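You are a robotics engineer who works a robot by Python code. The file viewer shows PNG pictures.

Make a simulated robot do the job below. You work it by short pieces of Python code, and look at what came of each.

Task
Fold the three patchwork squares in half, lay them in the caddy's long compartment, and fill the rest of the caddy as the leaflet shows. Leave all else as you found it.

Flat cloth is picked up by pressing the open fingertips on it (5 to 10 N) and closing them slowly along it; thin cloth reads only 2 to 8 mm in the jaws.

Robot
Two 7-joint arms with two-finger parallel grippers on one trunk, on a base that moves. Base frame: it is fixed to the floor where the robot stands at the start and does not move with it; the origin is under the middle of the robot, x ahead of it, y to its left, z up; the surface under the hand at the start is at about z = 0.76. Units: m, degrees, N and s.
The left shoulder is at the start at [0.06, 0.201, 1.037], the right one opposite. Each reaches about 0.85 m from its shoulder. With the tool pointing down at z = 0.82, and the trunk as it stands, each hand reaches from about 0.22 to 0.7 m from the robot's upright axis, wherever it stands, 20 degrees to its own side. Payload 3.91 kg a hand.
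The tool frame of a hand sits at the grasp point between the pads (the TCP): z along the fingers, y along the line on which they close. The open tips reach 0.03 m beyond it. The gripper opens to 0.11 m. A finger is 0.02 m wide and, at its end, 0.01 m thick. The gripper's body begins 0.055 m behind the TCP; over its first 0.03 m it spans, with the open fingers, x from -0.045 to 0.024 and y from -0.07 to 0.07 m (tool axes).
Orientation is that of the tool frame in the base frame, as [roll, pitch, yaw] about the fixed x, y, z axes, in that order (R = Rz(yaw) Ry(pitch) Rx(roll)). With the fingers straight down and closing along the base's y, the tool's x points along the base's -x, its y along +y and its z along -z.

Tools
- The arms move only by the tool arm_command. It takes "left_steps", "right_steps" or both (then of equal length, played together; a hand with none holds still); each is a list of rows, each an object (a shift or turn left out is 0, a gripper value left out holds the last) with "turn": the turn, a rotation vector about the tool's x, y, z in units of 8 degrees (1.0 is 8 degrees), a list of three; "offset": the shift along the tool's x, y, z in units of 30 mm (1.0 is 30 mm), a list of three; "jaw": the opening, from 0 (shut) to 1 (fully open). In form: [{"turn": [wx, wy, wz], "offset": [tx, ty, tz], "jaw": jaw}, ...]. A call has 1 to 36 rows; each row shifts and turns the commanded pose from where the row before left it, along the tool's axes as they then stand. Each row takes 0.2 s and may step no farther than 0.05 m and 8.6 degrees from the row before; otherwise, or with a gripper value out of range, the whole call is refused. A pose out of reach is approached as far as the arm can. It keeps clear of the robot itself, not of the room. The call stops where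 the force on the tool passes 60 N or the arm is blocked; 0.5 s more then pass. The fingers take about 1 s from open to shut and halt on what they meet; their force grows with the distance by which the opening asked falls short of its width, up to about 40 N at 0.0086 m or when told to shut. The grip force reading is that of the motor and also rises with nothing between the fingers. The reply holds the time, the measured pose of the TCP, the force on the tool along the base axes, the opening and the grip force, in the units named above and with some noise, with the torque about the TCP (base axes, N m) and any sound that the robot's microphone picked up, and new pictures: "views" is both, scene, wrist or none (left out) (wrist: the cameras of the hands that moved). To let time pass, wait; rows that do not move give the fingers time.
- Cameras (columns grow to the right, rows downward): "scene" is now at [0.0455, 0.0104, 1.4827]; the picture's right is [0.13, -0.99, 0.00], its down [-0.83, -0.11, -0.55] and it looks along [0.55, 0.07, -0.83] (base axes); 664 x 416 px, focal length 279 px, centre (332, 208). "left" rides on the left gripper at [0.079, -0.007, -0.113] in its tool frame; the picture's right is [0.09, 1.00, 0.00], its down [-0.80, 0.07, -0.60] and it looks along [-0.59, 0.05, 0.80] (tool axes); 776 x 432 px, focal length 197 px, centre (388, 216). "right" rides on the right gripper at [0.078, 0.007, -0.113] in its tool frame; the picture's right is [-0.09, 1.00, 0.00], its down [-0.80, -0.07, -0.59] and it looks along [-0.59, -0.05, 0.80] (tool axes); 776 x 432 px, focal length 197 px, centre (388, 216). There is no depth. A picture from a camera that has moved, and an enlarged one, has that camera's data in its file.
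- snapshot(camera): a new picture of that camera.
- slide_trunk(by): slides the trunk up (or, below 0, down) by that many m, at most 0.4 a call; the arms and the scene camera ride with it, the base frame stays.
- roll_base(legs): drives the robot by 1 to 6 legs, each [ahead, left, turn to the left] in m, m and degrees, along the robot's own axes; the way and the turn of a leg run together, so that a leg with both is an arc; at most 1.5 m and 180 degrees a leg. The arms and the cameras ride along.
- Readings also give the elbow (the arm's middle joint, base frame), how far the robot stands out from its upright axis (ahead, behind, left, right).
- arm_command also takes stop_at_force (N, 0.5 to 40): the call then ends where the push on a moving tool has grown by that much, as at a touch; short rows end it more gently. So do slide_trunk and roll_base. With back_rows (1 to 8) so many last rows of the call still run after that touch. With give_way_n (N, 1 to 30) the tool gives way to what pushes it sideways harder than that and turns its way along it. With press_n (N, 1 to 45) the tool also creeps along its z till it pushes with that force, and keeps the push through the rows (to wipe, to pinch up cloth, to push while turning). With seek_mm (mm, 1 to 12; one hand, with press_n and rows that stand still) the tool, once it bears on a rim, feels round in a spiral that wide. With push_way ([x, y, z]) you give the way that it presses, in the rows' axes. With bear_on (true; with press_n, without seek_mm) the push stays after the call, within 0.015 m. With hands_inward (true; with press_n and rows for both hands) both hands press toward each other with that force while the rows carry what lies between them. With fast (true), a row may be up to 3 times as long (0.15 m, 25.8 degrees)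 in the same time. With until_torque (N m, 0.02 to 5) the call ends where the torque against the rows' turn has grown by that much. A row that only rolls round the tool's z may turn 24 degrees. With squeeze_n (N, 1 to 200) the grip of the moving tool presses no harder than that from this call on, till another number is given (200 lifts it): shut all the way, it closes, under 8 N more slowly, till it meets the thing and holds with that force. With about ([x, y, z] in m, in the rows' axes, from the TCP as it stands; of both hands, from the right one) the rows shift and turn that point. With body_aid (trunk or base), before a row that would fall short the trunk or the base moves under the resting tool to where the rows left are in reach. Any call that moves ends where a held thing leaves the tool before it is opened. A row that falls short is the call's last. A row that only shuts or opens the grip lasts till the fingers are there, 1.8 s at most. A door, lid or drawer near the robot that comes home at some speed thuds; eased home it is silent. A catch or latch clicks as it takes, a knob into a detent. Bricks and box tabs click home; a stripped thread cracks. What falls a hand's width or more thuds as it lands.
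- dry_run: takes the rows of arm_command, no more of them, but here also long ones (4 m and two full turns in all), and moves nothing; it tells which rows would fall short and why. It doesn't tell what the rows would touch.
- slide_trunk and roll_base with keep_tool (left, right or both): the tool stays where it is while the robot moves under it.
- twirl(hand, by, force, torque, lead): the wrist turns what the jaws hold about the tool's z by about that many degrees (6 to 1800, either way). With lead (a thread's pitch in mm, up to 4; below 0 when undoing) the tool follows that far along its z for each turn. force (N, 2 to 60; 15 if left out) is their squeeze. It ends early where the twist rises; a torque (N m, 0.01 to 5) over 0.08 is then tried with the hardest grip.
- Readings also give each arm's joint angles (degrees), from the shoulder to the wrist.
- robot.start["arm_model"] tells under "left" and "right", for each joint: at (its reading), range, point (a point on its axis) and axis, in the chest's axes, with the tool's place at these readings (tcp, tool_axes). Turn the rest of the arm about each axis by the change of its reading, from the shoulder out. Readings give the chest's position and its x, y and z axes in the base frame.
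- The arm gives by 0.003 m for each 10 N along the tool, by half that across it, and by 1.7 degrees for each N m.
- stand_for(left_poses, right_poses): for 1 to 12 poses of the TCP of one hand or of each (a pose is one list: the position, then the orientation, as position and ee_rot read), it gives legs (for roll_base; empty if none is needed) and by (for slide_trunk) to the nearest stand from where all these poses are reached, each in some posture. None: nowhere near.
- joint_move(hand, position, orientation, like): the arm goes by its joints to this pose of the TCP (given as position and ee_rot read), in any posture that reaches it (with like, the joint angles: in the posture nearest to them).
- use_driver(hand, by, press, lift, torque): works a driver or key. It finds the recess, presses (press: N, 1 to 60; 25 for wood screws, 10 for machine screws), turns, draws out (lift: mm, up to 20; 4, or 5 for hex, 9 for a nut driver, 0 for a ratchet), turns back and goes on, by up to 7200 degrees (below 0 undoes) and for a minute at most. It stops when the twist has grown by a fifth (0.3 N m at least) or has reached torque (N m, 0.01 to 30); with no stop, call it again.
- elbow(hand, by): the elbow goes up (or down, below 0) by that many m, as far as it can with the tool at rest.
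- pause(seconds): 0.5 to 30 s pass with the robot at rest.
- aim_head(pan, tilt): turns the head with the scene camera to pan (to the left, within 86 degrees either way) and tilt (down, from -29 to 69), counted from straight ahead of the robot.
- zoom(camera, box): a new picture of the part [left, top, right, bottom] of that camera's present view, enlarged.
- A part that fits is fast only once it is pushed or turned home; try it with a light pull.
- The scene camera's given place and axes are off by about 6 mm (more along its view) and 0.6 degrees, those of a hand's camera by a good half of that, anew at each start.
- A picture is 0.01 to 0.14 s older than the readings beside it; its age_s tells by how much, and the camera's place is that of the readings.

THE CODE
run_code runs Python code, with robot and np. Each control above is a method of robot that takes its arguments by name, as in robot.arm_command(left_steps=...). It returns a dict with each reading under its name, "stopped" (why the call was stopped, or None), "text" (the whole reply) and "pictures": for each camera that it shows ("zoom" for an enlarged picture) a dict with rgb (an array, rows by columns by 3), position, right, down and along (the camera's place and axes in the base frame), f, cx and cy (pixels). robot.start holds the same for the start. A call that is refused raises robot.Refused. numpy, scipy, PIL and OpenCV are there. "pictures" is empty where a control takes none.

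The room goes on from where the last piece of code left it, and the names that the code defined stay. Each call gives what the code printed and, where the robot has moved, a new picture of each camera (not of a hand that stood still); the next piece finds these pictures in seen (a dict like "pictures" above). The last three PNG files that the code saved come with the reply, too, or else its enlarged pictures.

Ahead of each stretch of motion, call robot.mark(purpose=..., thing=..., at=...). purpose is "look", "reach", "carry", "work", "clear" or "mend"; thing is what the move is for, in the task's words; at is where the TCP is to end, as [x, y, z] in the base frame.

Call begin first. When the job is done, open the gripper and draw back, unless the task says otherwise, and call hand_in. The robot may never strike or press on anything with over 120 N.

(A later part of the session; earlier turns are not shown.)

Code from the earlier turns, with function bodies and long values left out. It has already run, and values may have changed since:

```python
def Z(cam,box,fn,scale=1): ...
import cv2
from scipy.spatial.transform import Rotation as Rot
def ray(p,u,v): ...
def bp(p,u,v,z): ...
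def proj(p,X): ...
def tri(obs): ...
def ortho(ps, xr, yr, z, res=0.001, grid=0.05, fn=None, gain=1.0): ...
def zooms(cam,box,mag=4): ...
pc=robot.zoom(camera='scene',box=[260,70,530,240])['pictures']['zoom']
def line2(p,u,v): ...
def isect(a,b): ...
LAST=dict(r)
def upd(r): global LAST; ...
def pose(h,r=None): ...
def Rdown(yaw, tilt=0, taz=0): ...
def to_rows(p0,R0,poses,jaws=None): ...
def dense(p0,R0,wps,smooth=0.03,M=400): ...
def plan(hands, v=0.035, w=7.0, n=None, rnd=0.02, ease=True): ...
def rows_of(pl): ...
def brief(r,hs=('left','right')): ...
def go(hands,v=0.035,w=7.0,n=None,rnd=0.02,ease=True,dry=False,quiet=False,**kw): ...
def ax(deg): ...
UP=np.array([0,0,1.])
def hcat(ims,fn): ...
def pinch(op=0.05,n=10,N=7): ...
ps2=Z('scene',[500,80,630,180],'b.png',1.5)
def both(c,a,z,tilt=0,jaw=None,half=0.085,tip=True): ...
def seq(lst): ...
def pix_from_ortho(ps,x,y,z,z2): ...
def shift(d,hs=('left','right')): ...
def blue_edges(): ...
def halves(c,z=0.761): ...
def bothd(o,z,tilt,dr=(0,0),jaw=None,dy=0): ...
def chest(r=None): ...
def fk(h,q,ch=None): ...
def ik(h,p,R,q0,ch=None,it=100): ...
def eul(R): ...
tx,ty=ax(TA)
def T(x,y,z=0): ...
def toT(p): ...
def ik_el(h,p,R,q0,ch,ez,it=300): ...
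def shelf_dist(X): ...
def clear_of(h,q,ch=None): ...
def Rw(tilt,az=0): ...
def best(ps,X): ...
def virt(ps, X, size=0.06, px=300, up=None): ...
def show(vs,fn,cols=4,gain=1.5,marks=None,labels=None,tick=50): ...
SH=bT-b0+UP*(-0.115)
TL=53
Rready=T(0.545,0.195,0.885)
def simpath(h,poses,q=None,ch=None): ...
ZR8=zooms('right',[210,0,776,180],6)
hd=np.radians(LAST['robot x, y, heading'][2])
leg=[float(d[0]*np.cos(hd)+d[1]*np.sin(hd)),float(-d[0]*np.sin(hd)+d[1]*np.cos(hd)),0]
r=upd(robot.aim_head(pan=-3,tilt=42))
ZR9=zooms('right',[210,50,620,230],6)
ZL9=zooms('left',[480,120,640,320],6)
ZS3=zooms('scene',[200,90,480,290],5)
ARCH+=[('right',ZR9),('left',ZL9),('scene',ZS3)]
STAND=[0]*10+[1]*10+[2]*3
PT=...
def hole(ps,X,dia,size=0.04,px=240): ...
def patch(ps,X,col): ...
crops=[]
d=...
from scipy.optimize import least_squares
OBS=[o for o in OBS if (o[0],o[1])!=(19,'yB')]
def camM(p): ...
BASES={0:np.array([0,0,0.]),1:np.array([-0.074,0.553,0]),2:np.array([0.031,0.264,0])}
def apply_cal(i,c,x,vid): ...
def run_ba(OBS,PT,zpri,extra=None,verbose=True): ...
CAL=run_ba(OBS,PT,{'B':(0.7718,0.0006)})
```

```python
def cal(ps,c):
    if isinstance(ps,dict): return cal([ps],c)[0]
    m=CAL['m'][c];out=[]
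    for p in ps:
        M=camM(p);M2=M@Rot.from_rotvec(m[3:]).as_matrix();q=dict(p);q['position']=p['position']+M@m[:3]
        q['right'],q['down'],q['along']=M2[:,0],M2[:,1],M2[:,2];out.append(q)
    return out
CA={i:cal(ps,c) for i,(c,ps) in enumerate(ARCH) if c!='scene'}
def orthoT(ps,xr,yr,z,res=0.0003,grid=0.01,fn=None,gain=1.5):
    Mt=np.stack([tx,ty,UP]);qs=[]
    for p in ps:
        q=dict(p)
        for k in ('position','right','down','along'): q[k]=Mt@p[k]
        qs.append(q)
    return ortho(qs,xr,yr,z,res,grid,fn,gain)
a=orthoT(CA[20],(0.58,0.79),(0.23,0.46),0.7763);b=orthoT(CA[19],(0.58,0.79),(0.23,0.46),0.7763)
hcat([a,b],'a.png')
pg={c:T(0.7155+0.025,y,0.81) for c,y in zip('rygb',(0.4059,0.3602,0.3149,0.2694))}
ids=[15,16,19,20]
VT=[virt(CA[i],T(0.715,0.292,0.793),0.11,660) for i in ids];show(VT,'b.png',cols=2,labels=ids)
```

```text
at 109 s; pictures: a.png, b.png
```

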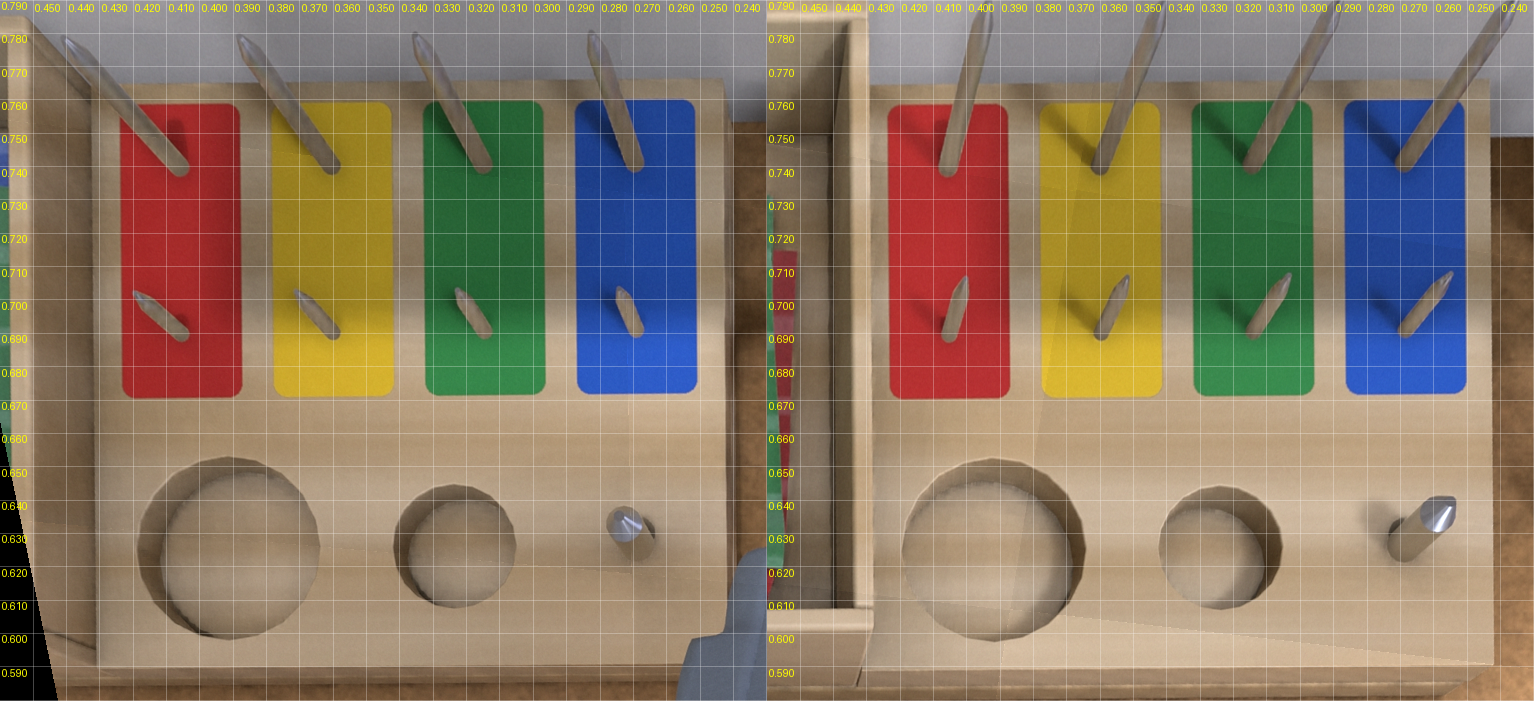

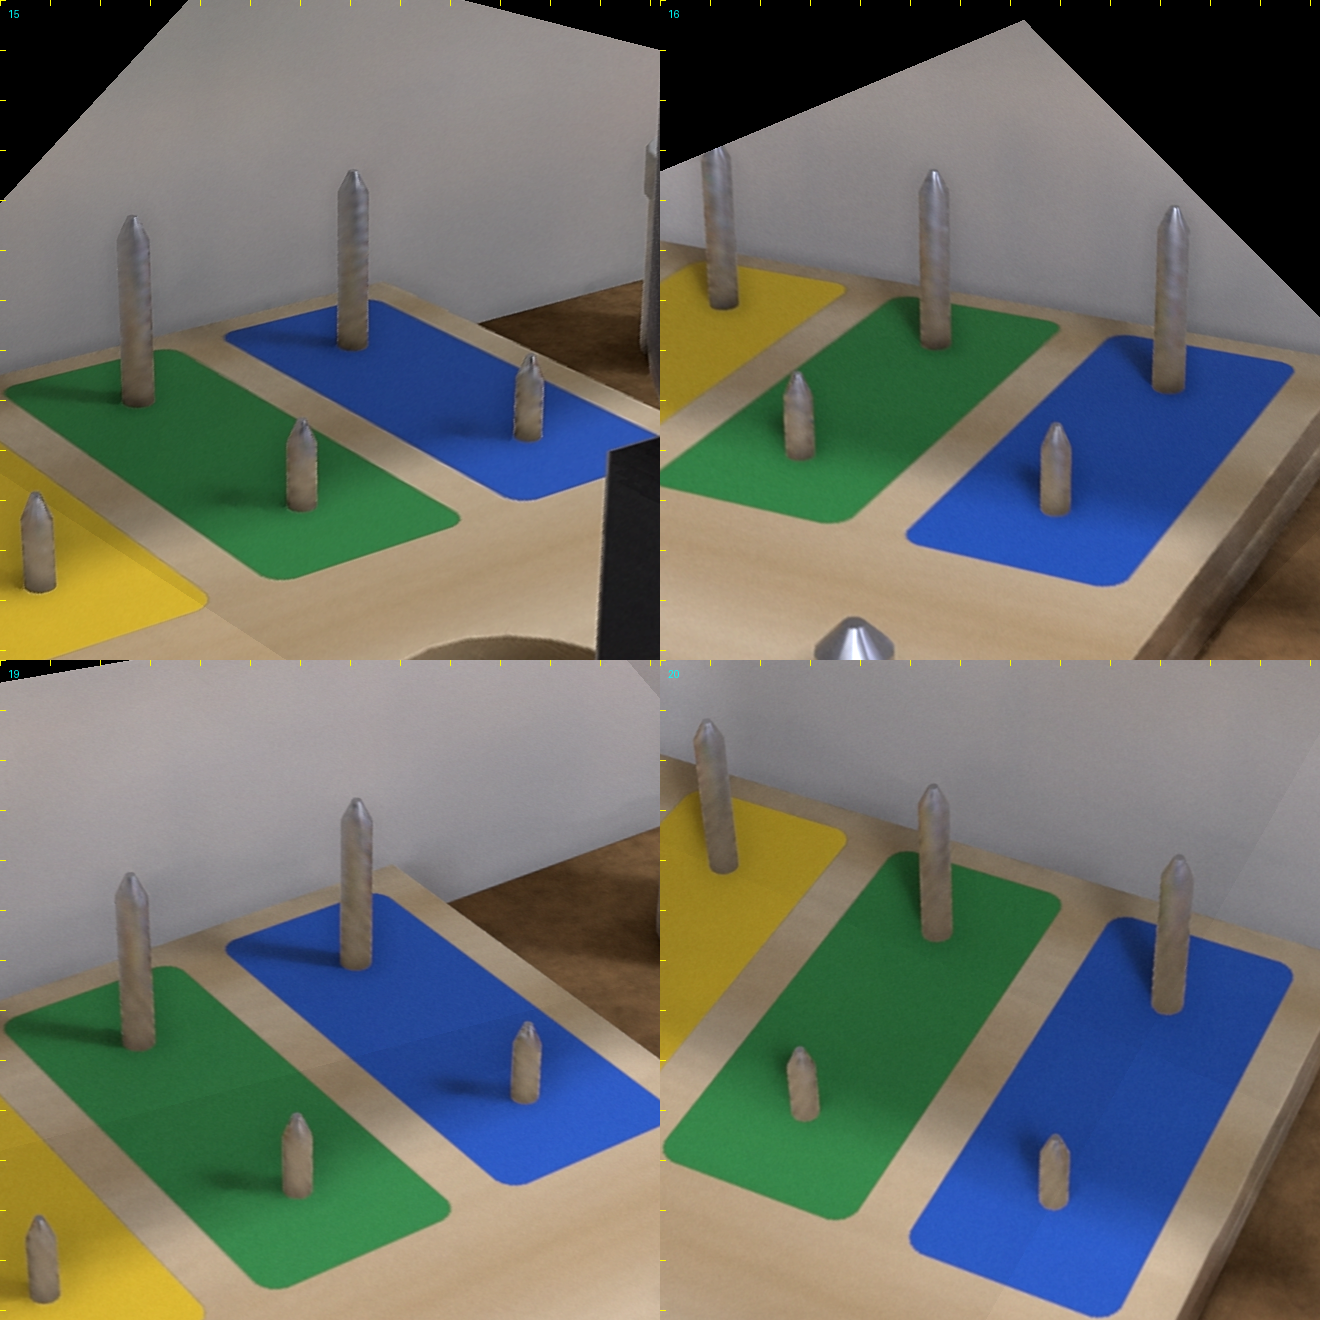

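```python
print('tips',[ (toT(X),e) for X,e in [tri([(VT[0],353,171),(VT[1],515,207),(VT[2],357,139),(VT[3],520,196)]),tri([(VT[0],134,216),(VT[1],275,171),(VT[2],130,214),(VT[3],274,125)]),tri([(VT[0],531,355),(VT[1],397,424),(VT[2],528,363),(VT[3],395,476)]),tri([(VT[0],304,420),(VT[1],138,373),(VT[2],297,454),(VT[3],140,388)])]])
P3=CAL['p'];SO=[]
for i in (0,9,12,22):
    ps=ARCH[i][1];got=[]
    for k,X in P3.items():
        if best(ps,X) is None: continue
        if k[1]=='P':
            Xs=np.array(X)
            o=patch(ps,Xs,k[0])
            if o and o[3]>0.93 and 0.033<o[1]<0.039 and 0.083<o[2]<0.094:
                d=o[0]-ps[0]['position'];SO.append((i,k,d/np.linalg.norm(d)));got.append(k)
        else:
            uv,v=hole(ps,X,0.0062 if k[1]=='B' else 0.0074,size=0.06,px=240)
            if uv is not None: SO.append((i,k,ray(v,*uv)[1]));got.append(k)
    print(i,got)
def sres(m):
    out=[]
    for i,k,d in SO:
        p=ARCH[i][1][0];M=camM(p);o=p['position']+M@m[:3];Rc=M@Rot.from_rotvec(m[3:]).as_matrix()@M.T
        out+=list(np.cross(Rc@d,P3[k]-o)/0.0007)
    return np.array(out+list(m[:3]/0.006)+list(m[3:]/0.012))
s=least_squares(sres,np.zeros(6),x_scale=0.001,loss='soft_l1');CAL['m']['scene']=s.x;print(s.x[:3]*1000,np.degrees(s.x[3:]),np.round(np.linalg.norm(sres(s.x)[:-6].reshape(-1,3),axis=1)*0.7,1))
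pz=Z('scene',[200,120,480,200],'a.png',2)
Z('right',[330,165,440,245],'b.png',1.5)
```

```text
tips [(array([0.7407, 0.2694, 0.8103]), [0.0001, 0.0004, 0.0002, 0.0004]), (array([0.7403, 0.3148, 0.8103]), [0.0003, 0.0004, 0.0002, 0.0004]), (array([0.6906, 0.269 , 0.7914]), [0.0002, 0.0004, 0.0001, 0.0004]), (array([0.6902, 0.3144, 0.7913]), [0.0004, 0.0004, 0.0002, 0.0005])]
0 ['bB', 'yB', 'gB', 'rB', 'bS', 'gS', 'rS', 'yS', 'yP', 'gP', 'bP']
9 ['gB', 'rS', 'yS', 'rP']
12 ['bB', 'yB', 'bS', 'gS', 'bP']
22 ['yB', 'gB', 'rB', 'bS', 'gS', 'rS', 'yS', 'rP', 'yP', 'gP', 'bP']
[ 5.9404 -5.0302 13.3457] [-0.2832 -0.4318  0.6439] [0.3 0.3 0.3 0.3 0.3 0.4 0.3 0.2 0.3 0.1 0.1 0.4 0.2 0.2 0.1 0.2 0.3 0.2
 0.3 2.1 0.1 0.2 0.3 0.1 0.  0.1 0.2 0.4 0.3 0.4 0.4]
at 109 s; pictures: a.png, b.png
```

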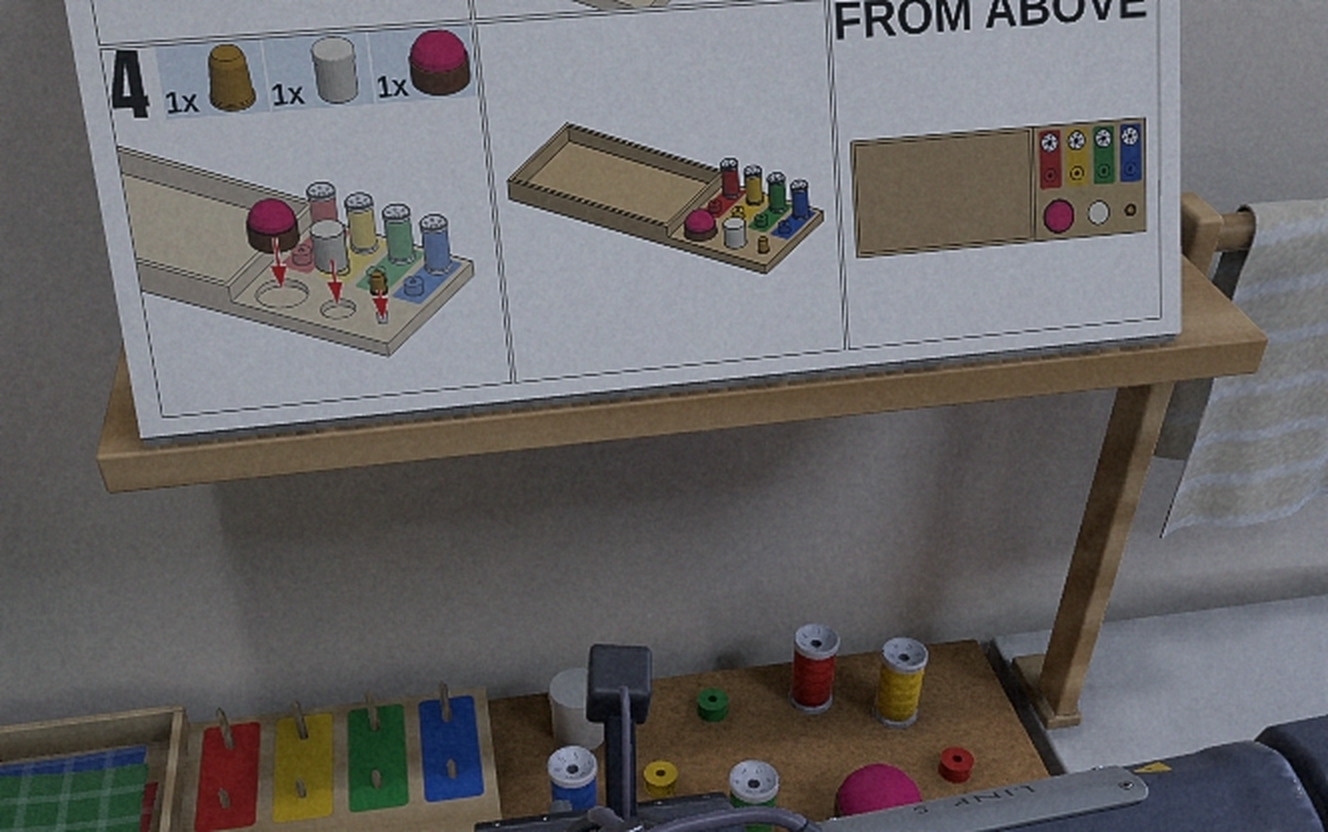

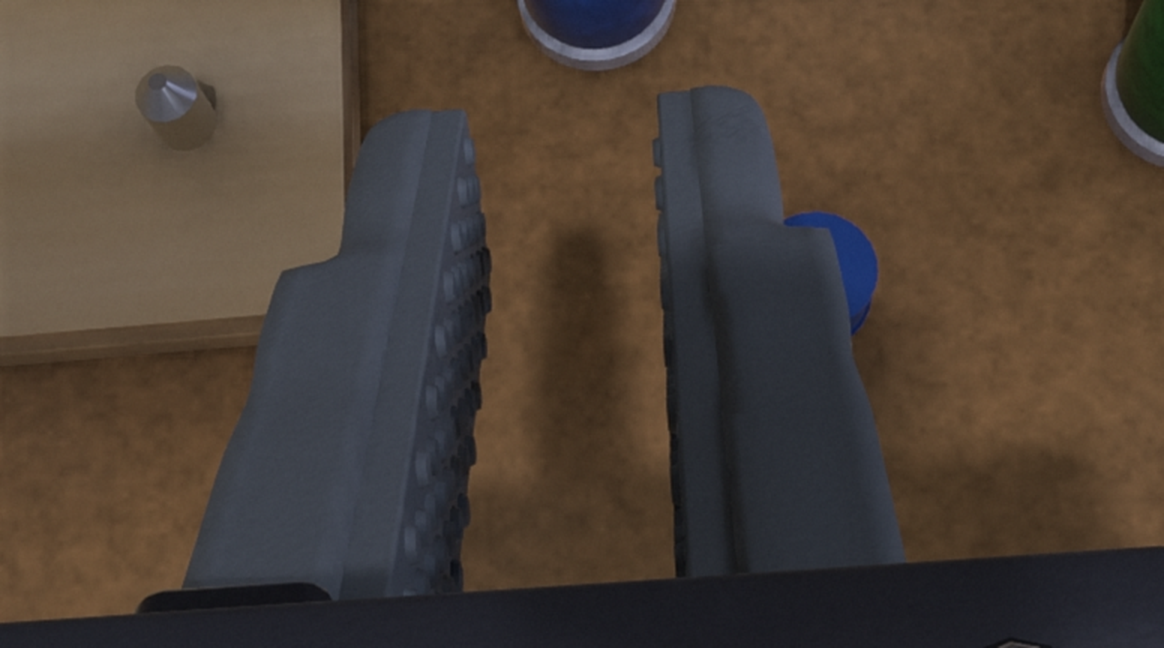

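```python
pzc=cal(pz,'scene');pcc=cal(pc,'scene')
for nm,a,b in [('FL top',(97,458),(104,170)),('FL bot',(110,492),(108,203)),('FR top',(1267,337),(1128,392)),('FR bot',(1256,372),(1122,420))]:
    X,e=tri([(pzc,a[0]/2,a[1]/2),(pcc,b[0]/2,b[1]/2)]);print(nm,toT(X),e)
print('rear right',toT(bp(pcc,1145/2,130/2,1.10)),'rear left',toT(bp(cal(ps2,'scene'),277/1.5,138/1.5,1.10)))
print('rack foot',toT(bp(pzc,1060/2,727/2,0.76)),toT(bp(pzc,1014/2,657/2,0.77)))
pf=cal(robot.zoom(camera='right',box=[330,165,440,245])['pictures']['zoom'],'right')
p0,R0=pose('right')
def in_tool(p,u,v,xplane,P0,R0):
    o,d=ray(p,u,v);o=R0.inv().apply(o-P0);d=R0.inv().apply(d);return o+d*(xplane-o[0])/d[0]
for nm,uv in [('L tip in',(464,111)),('R tip in',(659,94)),('L tip out',(368,128)),('R tip out',(762,102)),('L step',(281,271)),('R step',(829,229)),('L base out',(186,580)),('R base out',(902,555))]:
    print(nm,in_tool(pf,uv[0]/1.5,uv[1]/1.5,0.01,p0,R0)*1000)
print('cam in tool',R0.inv().apply(pf['position']-p0))
VV=[virt(CA[i],T(*X),0.08,400) for i,X in [(20,(0.735,0.19,0.785)),(18,(0.735,0.19,0.785)),(19,(0.735,0.19,0.785)),(20,(0.625,0.02,0.778)),(7,(0.625,0.02,0.778)),(8,(0.625,0.02,0.778))]]
show(VV,'a.png',cols=3)
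```

```text
FL top [0.5817 0.379  1.0973] [0.0003, 0.0003]
FL bot [0.5772 0.377  1.0832] [0.0007, 0.0007]
FR top [ 0.5837 -0.0992  1.0995] [0.0003, 0.0003]
FR bot [ 0.5909 -0.1048  1.0788] [0.0005, 0.0005]
rear right [ 0.7926 -0.0972  1.1   ] rear left [0.785  0.3806 1.1   ]
rack foot [ 0.6825 -0.1227  0.76  ] [ 0.7411 -0.1122  0.77  ]
L tip in [ 10.     -10.3539  29.9484]
R tip in [10.      9.2751 30.1789]
L tip out [ 10.     -19.8579  27.8761]
R tip out [10.     19.2574 26.5121]
L step [ 10.     -24.3498   1.3849]
R step [10.     22.8929  1.3119]
L base out [ 10.     -24.4042 -37.8974]
R base out [ 10.      22.7959 -40.1769]
cam in tool [ 0.0799  0.0096 -0.117 ]
at 109 s; pictures: a.png
```

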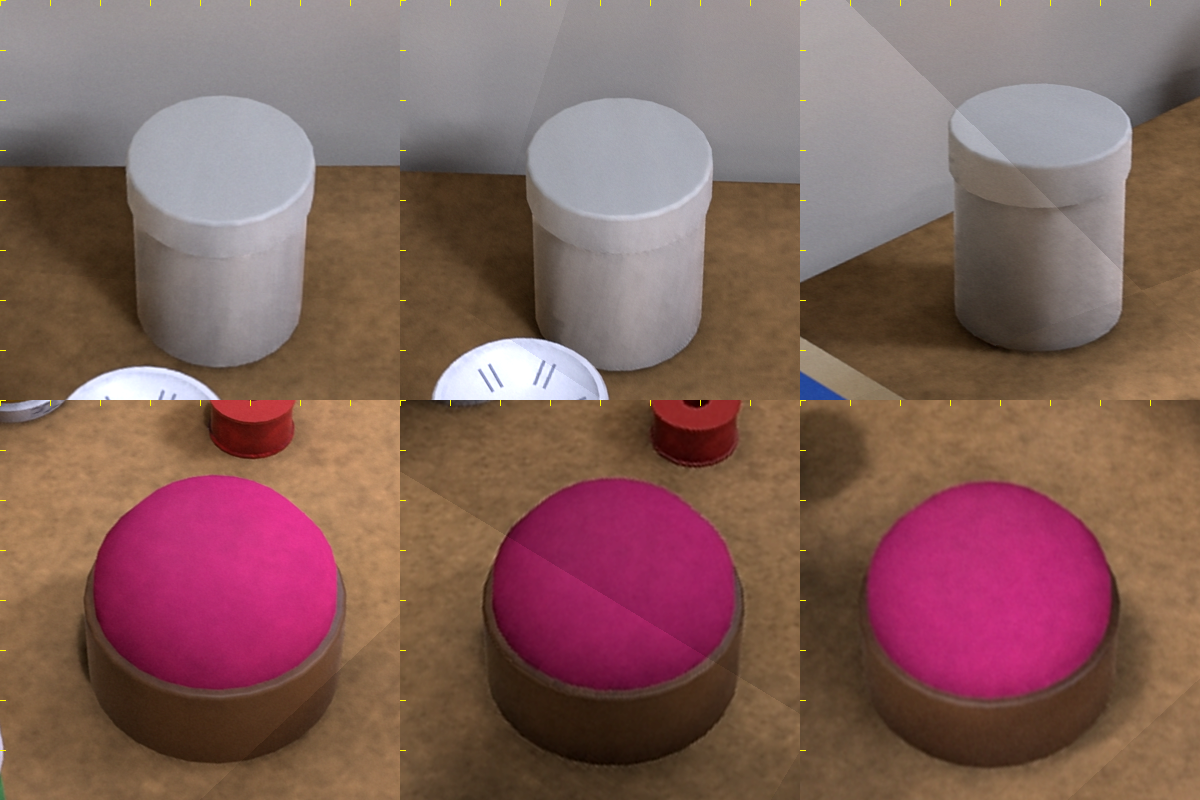

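```python
def shelf_dist(X):
    t=toT(X);lo=np.array([0.58,-0.105,1.079]);hi=np.array([0.8,0.382,1.5]);return np.linalg.norm(np.maximum(0,np.maximum(lo-t,t-hi)))
PEGT={'r':(0.7396,0.4059),'y':(0.7400,0.3603),'g':(0.7404,0.3148),'b':(0.7408,0.2694)}
PEGS={'r':(0.6898,0.4056),'y':(0.6902,0.3601),'g':(0.6906,0.3146),'b':(0.6910,0.2691)}
DECK=0.7763
def snapz(cam,X,mag=6):
    p=robot.snapshot(camera=cam)['pictures'][cam];u,v=proj(cal(p,cam),X)
    W,H=(664,416) if cam=='scene' else (776,432);w,h=W/mag,H/mag
    l=int(np.clip(u-w/2,0,W-w));t=int(np.clip(v-h/2,0,H-h))
    return cal(robot.zoom(camera=cam,box=[l,t,int(l+w),int(t+h)])['pictures']['zoom'],cam)
def look(cam,X,size=0.08,px=400,mag=6,up=None):
    X=np.array(X);ps=[snapz(cam,X+d,mag) for d in (np.zeros(3),)]
    p=ps[0];dist=np.linalg.norm(X-p['position'])
    if size*p['f']/dist>0.8*p['rgb'].shape[0]:
        ps+=[snapz(cam,X+s*size*0.35*p['down']+t*size*0.3*p['right'],mag) for s in (-1,1) for t in (-1,1)]
    return virt(ps,X,size,px,up),ps
def find_hole(X,dia,cam='right'):
    ps=[snapz(cam,X)];uv,v=hole(ps,X,dia,size=0.03,px=240)
    if uv is None: return None
    return bp(v,uv[0],uv[1],X[2])
def tcp_for(G,R,s): return np.array(G)-R.apply([0,0,s])
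def check(wps,show_=False):
    pl_=plan({'right':wps})['right'][0];Q=simpath('right',pl_)
    c=min(clear_of('right',q) for q in Q);print('sim: clear %.3f'%c,'end q',Q[-1].round(0),'q6 min',Q[:,5].min().round(0),'elbow',toT(fk('right',Q[-1])[2][3]).round(2))
def st(r=None):
    r=r or LAST;p,R=pose('right',r)
    print('t',r['time'],'stop',r['stopped'],'T',toT(p),r['right_ee_rot'],'F',r['right_contact_force'],'open',r['right_opening'],'grip',r['right_grip_force'],'q',r['right_joint angles'],'elbow',toT(r['right_elbow']).round(2),'clr %.3f'%clear_of('right',r['right_joint angles']))
    for ln in r['text'].split('\n'):
        if not ln.startswith(('time','left_','right_','trunk travel','robot x','stands out','chest','head pan','right joints allow','stopped in')): print('   |',ln)
def mv(wps,**kw):
    r=go({'right':wps},quiet=True,**kw);st(r);return r
def jaw(op,**kw):
    r=upd(robot.arm_command(right_steps=[{'jaw':float(op/0.11)}],**kw));st(r);return r
RW=Rw(TL);SG=0.019
G=np.array([P3['bS'][0],P3['bS'][1],0.808]);tg=tcp_for(G,RW,SG)
robot.mark(purpose='reach',thing='blue spool',at=list(tg))
wp=[(tg-RW.apply([0,0,0.045]),RW,0.044),(tg,RW)];check(wp)
mv(wp,v=0.018)
h=find_hole(P3['bS'],0.0074);print(h,h-P3['bS'])
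v,_=look('right',G,0.09,500,up=tx);show([v],'a.png',marks=[P3['bS']])
```

```text
sim: clear 0.067 end q [  15.   70.   62.  104. -133.   71.  -90.] q6 min 71.0 elbow [ 0.39 -0.1   1.  ]
t 110.9 stop None T [0.6359 0.2    0.8253] [178.8, -53.1, 7.1] F [-4.0, 1.1, 13.8] open 0.0436 grip 0.0 q [14.9, 69.4, 62.2, 103.9, -132.3, 72.0, -90.7] elbow [ 0.39 -0.09  1.01] clr 0.092
Traceback (most recent call last):
  File "code51", line 40, in <module>
    h=find_hole(P3['bS'],0.0074);print(h,h-P3['bS'])
                                         ~^~~~~~~~~
TypeError: unsupported operand type(s) for -: 'NoneType' and 'float'
at 111 s; pictures: scene, right, 395_zoom.png
```

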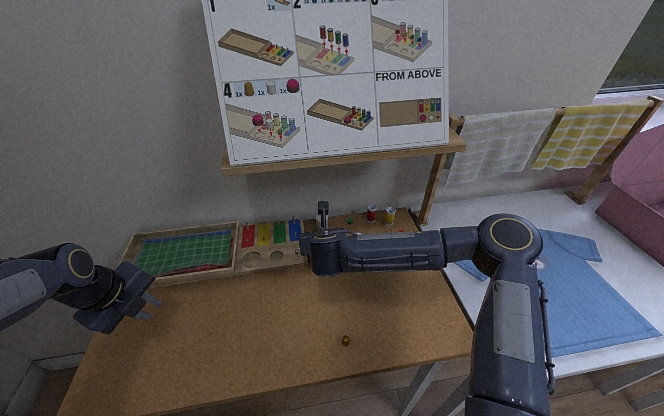

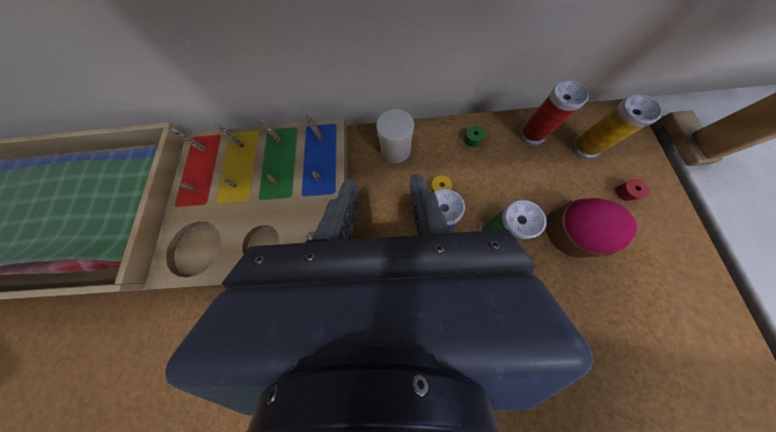

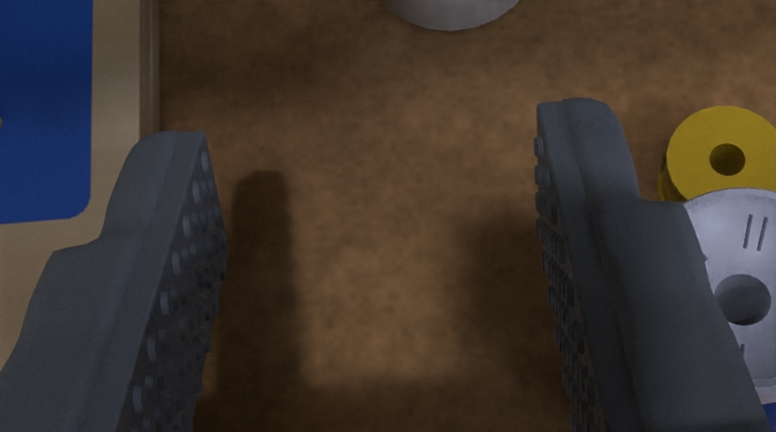

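```python
pzz=Z('right',[380,150,560,260],'a.png',1.5)
Z('left',[490,200,640,320],'b.png',1.5)
Z('scene',[290,190,420,260],'c.png',1.5)
pzz=cal(pzz,'right');f_=pzz['f']/197.3
u,v=proj(pzz,P3['bS']);print(u,v,f_)
print(LAST['right_torque'])
```

```text
59.486507121023585 175.4668797187377 3.9265078560567663
[-0.49, 0.02, -0.12]
at 111 s; pictures: a.png, b.png, c.png
```

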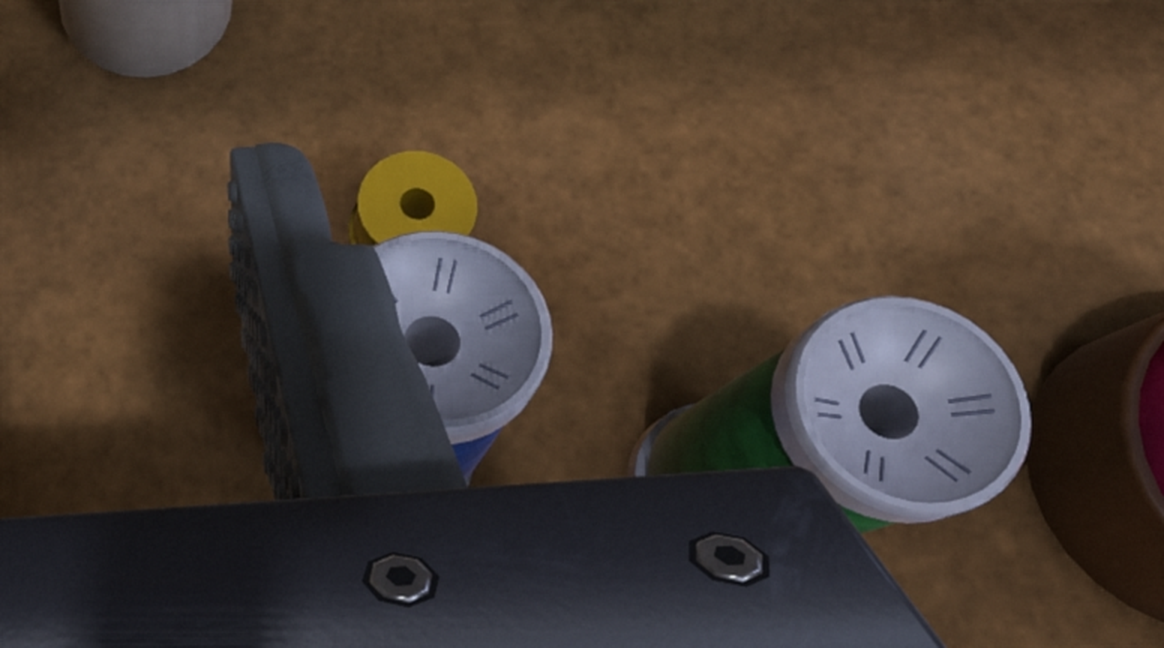

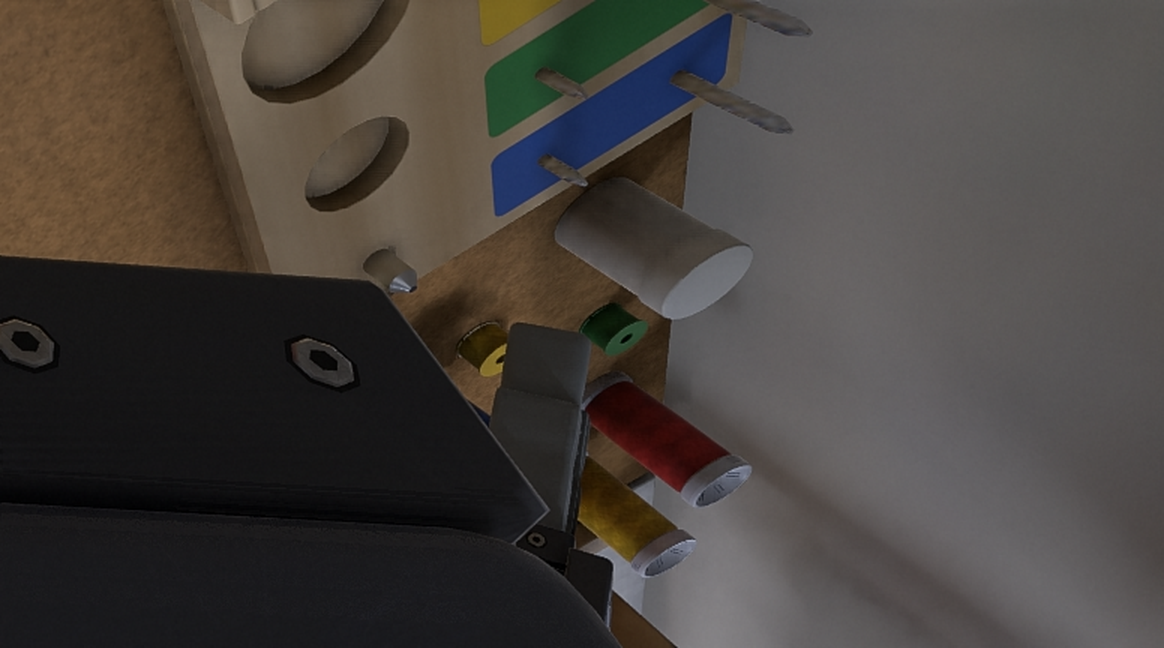

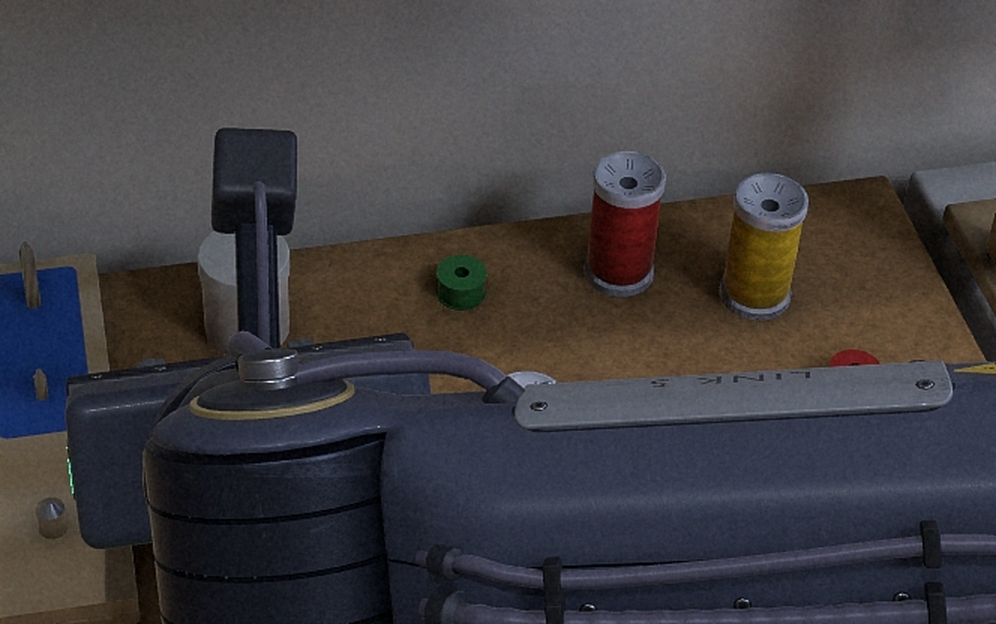

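```python
p,R=pose('right');tg2=T(0.60,0.158,0.85)
robot.mark(purpose='mend',thing='blue spool',at=list(tg2))
mv([(p+UP*0.022,RW),(tg2,RW,0.041)],v=0.015)
def survey(keys):
    for k in keys:
        h=find_hole(P3[k],0.0062 if k[1]=='B' else 0.0074)
        print(k,None if h is None else (toT(h),np.round((toT(h)-toT(P3[k]))*1000,1)))
P3['bS']=bp(pzz,433/1.5,342/1.5,0.8105)
survey(['bS','gS','rS','yS','yB','gB','rB'])
Z('right',[300,90,600,250],'a.png',1.5)
```

```text
t 112.6 stop None T [0.6011 0.1552 0.8455] [-179.0, -53.2, 5.5] F [0.0, -0.7, 3.7] open 0.0409 grip 0.1 q [23.8, 62.3, 66.5, 114.2, -129.4, 70.8, -89.6] elbow [ 0.35 -0.14  1.03] clr 0.075
bS None
gS (array([0.6244, 0.0971, 0.8105]), array([0.2, 0.1, 0. ]))
rS (array([0.7343, 0.0308, 0.8105]), array([0.4, 0. , 0. ]))
yS (array([ 0.7121, -0.0205,  0.8105]), array([ 0.5, -0.1,  0. ]))
yB (array([0.6758, 0.1421, 0.7718]), array([0.2, 0.1, 0. ]))
gB (array([0.7342, 0.0972, 0.7719]), array([0.2, 0.1, 0. ]))
rB (array([ 0.6567, -0.0422,  0.7719]), array([ 0.3, -0.2,  0. ]))
at 113 s; pictures: scene, right, a.png
```

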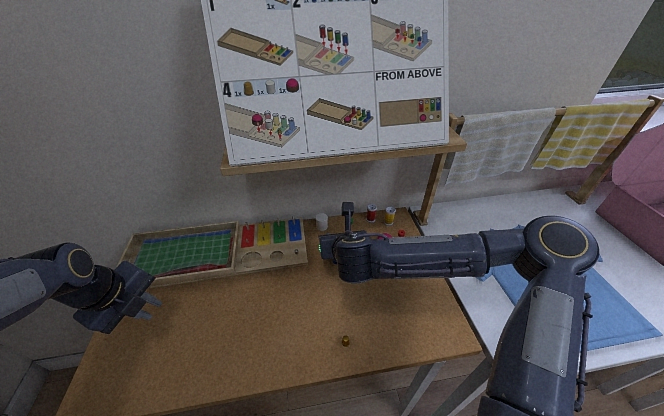

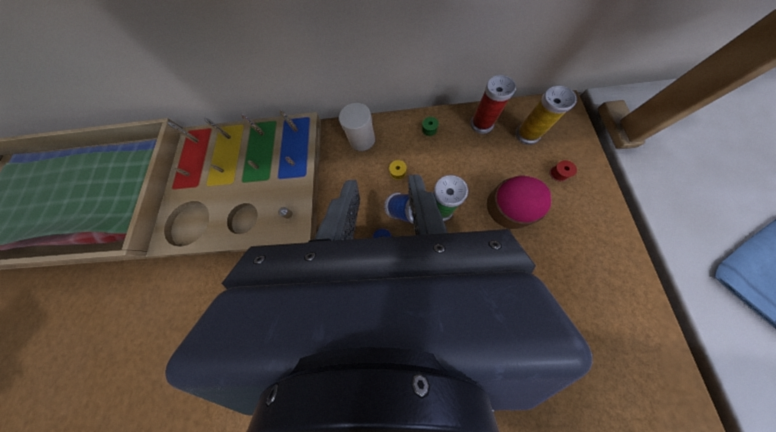

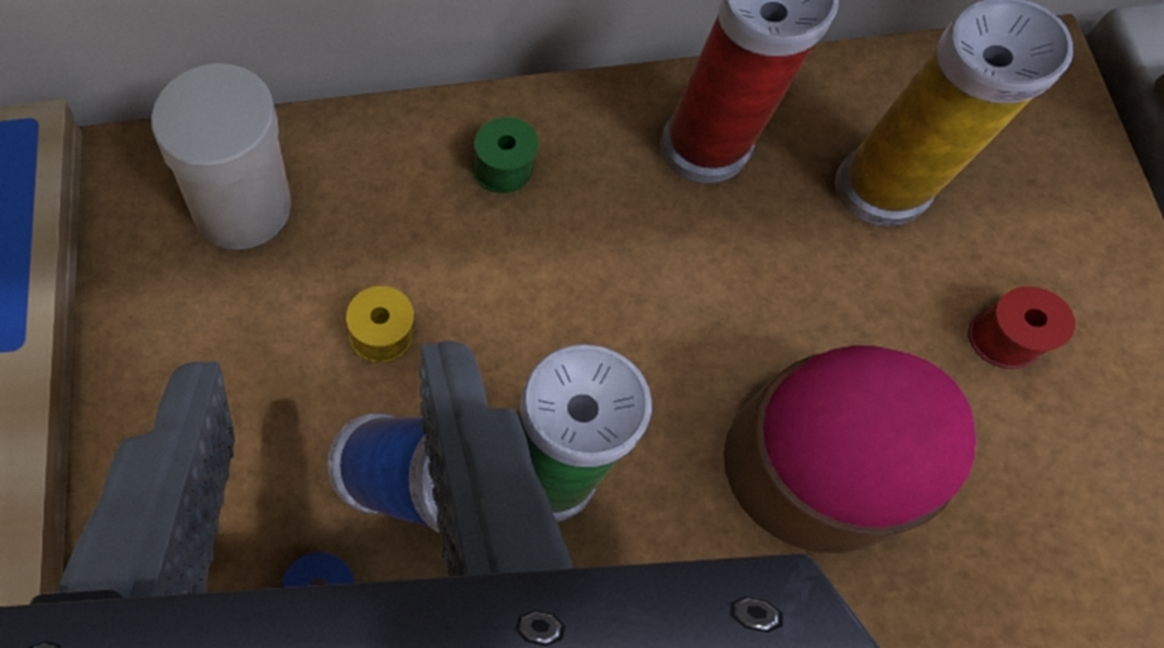

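```python
print(LAST['right_torque'],LAST['right_contact_force'])
Xg=T(0.625,0.14,0.79)
v1,ps1=look('right',Xg,0.09,700,up=tx);v2,ps2_=look('left',Xg,0.12,700);v3,_=look('scene',Xg,0.15,700)
show([v1,v2],'a.png',cols=2,gain=1.8);show([v3],'b.png',gain=1.8)
```

```text
[-0.1, -0.09, -0.01] [0.0, -0.7, 3.7]
at 113 s; pictures: a.png, b.png
```

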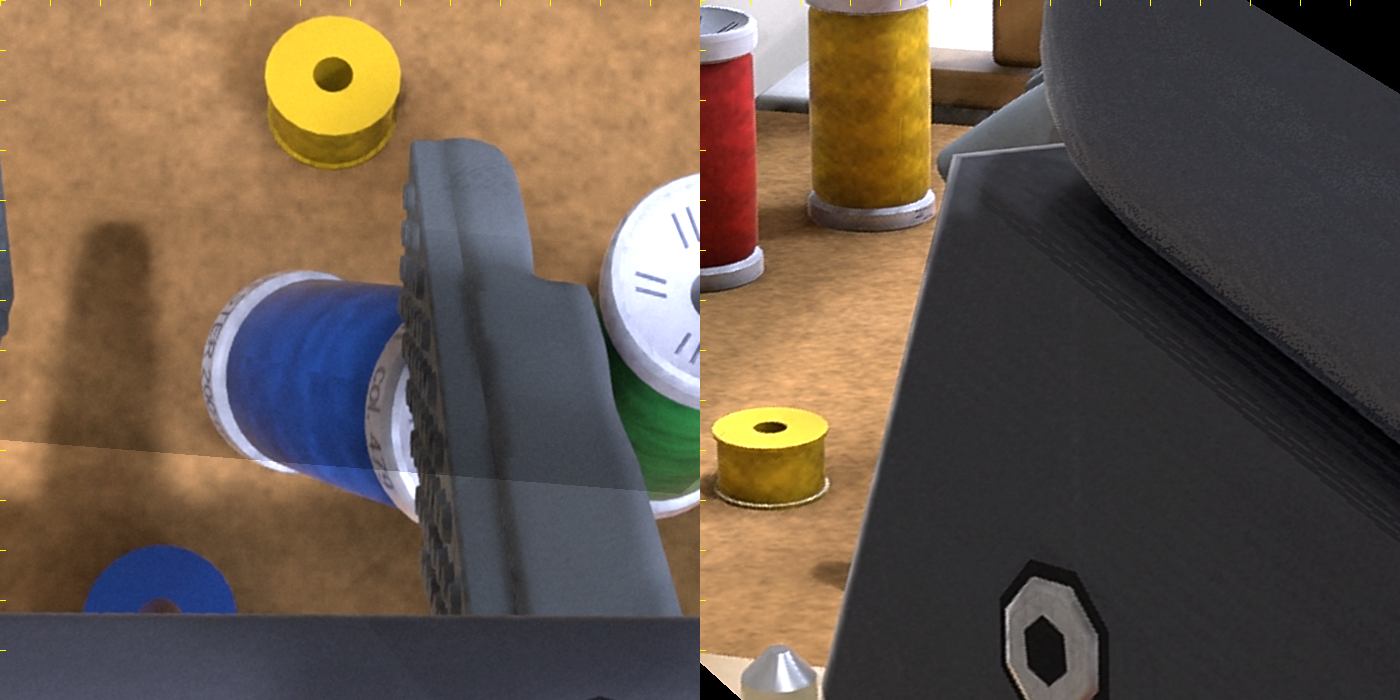

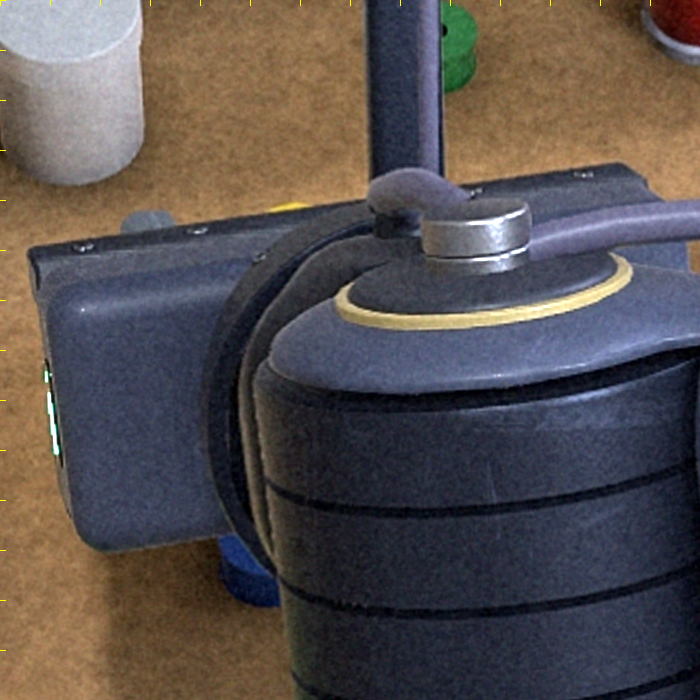

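```python
def cyl(z):
    tl=np.array(z[2:4]);a=np.linalg.norm(tl);dirv=(tl[0]*tx+tl[1]*ty)/a
    axis=dirv*np.sin(a)+UP*np.cos(a);c=T(z[0],z[1],0.76+0.0143*np.sin(a));return c,axis
def ring(v,c,axis,h,rad,n=180):
    e1=np.cross(axis,tx);e1/=np.linalg.norm(e1);e2=np.cross(axis,e1);t=np.linspace(0,2*np.pi,n)
    return np.array([proj(v,c+axis*h+rad*(np.cos(a)*e1+np.sin(a)*e2)) for a in t])
def dpoly(P,pt): return cv2.pointPolygonTest(cv2.convexHull(P.astype(np.float32)),(float(pt[0]),float(pt[1])),True)
def fres(z):
    c,a=cyl(z);B=np.vstack([ring(v1,c,a,0,0.0143),ring(v1,c,a,0.004,0.0143)]);Tp=np.vstack([ring(v1,c,a,0.0515,0.0143),ring(v1,c,a,0.0565,0.0143)]);Bd=np.vstack([ring(v1,c,a,0.004,0.0132),ring(v1,c,a,0.052,0.0132)])
    return [dpoly(B,p) for p in [(203,372),(297,271),(285,472),(228,303),(228,442)]]+[dpoly(Tp,p) for p in [(366,420),(398,330),(385,492),(415,521)]]+[dpoly(Bd,p) for p in [(345,281),(398,287),(320,480),(380,502)]]
s=least_squares(fres,[0.635,0.148,-0.2,-0.3],x_scale=[0.001,0.001,0.02,0.02],diff_step=1e-3);c_,a_=cyl(s.x);print(s.x,np.round(s.fun,1),'tilt',np.degrees(np.linalg.norm(s.x[2:])),toT(c_),toT(c_+0.0565*a_))
p,R=pose('right');print('finger low corner',toT(p+R.apply([-0.01,0.0205,0.03])),toT(p+R.apply([-0.01,0.031,0.03])))
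```

```text
[ 0.6299  0.1471 -0.4127 -0.4398] [ 0.6  0.9  0.4 -0.5  0.   0.3  0.1 -0.7  0.9 -1.3 -0.8 -1.5 -0.8] tilt 34.555863633993745 [0.6299 0.1471 0.7681] [0.608  0.1237 0.8146]
finger low corner [0.6191 0.135  0.8193] [0.6192 0.1245 0.8192]
at 113 s; pictures: none, as the robot has not moved
```

```python
dv=0.684*tx+0.729*ty
robot.mark(purpose='mend',thing='blue spool',at=list(pose('right')[0]+0.02*dv))
r=go(shift(0.020*dv,('right',)),n=7,quiet=True);st(r)
v1,ps1=look('right',Xg,0.09,700,up=tx);show([v1],'a.png',gain=1.8)
```

```text
t 114.2 stop None T [0.6152 0.1695 0.8455] [-179.1, -53.2, 5.6] F [0.9, 0.4, 4.2] open 0.0407 grip 0.1 q [20.9, 64.3, 65.9, 110.5, -129.7, 71.2, -90.8] elbow [ 0.37 -0.13  1.02] clr 0.072
at 114 s; pictures: scene, right, a.png
```

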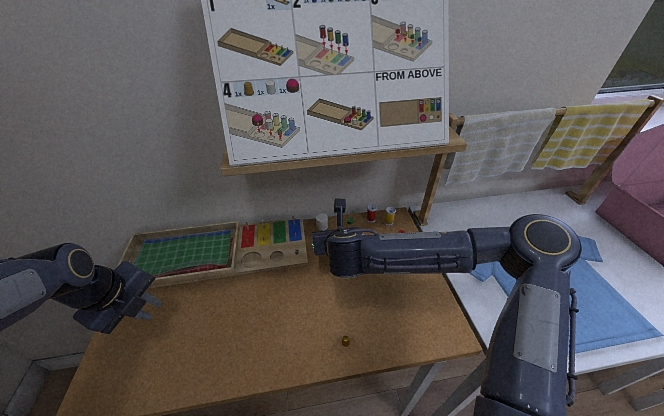

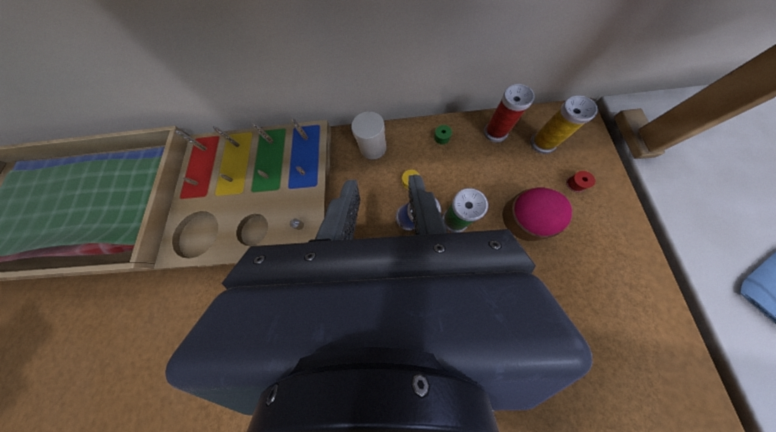

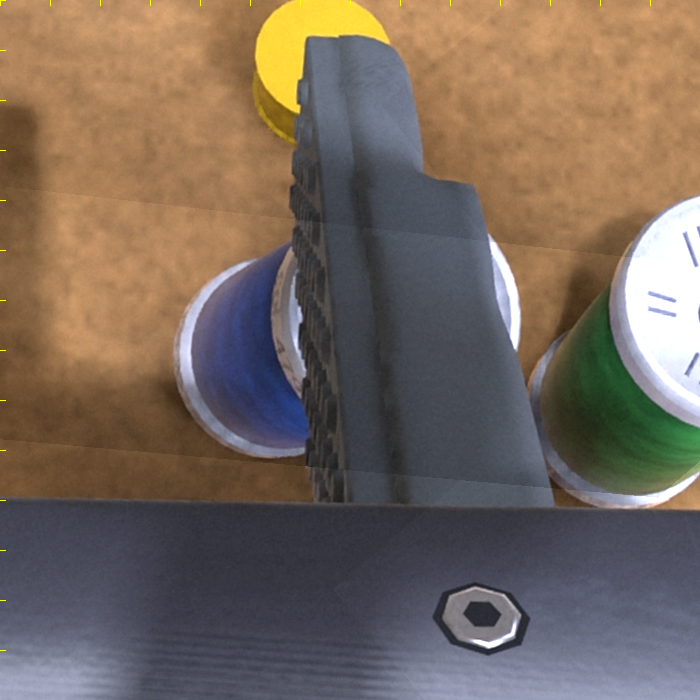

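```python
p,R=pose('right')
robot.mark(purpose='mend',thing='blue spool',at=list(p+0.009*dv+UP*0.018))
poses=[(p+dv*a+UP*b,R) for a,b in [(0.002,0.0002),(0.004,0.0004),(0.006,0.0006),(0.008,0.001),(0.009,0.002),(0.009,0.005),(0.009,0.011),(0.009,0.016),(0.009,0.018)]]
r=upd(robot.arm_command(right_steps=to_rows(p,R,poses)));st(r)
P3['bS']=T(0.6317,0.149,0.8105)
survey(['bS','gS'])
v1,ps1=look('right',Xg,0.09,700,up=tx);show([v1],'a.png',gain=1.5)
```

```text
t 116.6 stop None T [0.6219 0.177  0.8616] [-178.6, -52.8, 5.2] F [0.2, -0.2, 0.4] open 0.0407 grip 0.0 q [19.3, 63.4, 67.3, 108.0, -126.6, 71.3, -92.8] elbow [ 0.37 -0.12  1.03] clr 0.055
bS None
gS (array([0.6245, 0.0969, 0.8105]), array([ 0.3, -0. ,  0. ]))
at 117 s; pictures: scene, right, a.png
```

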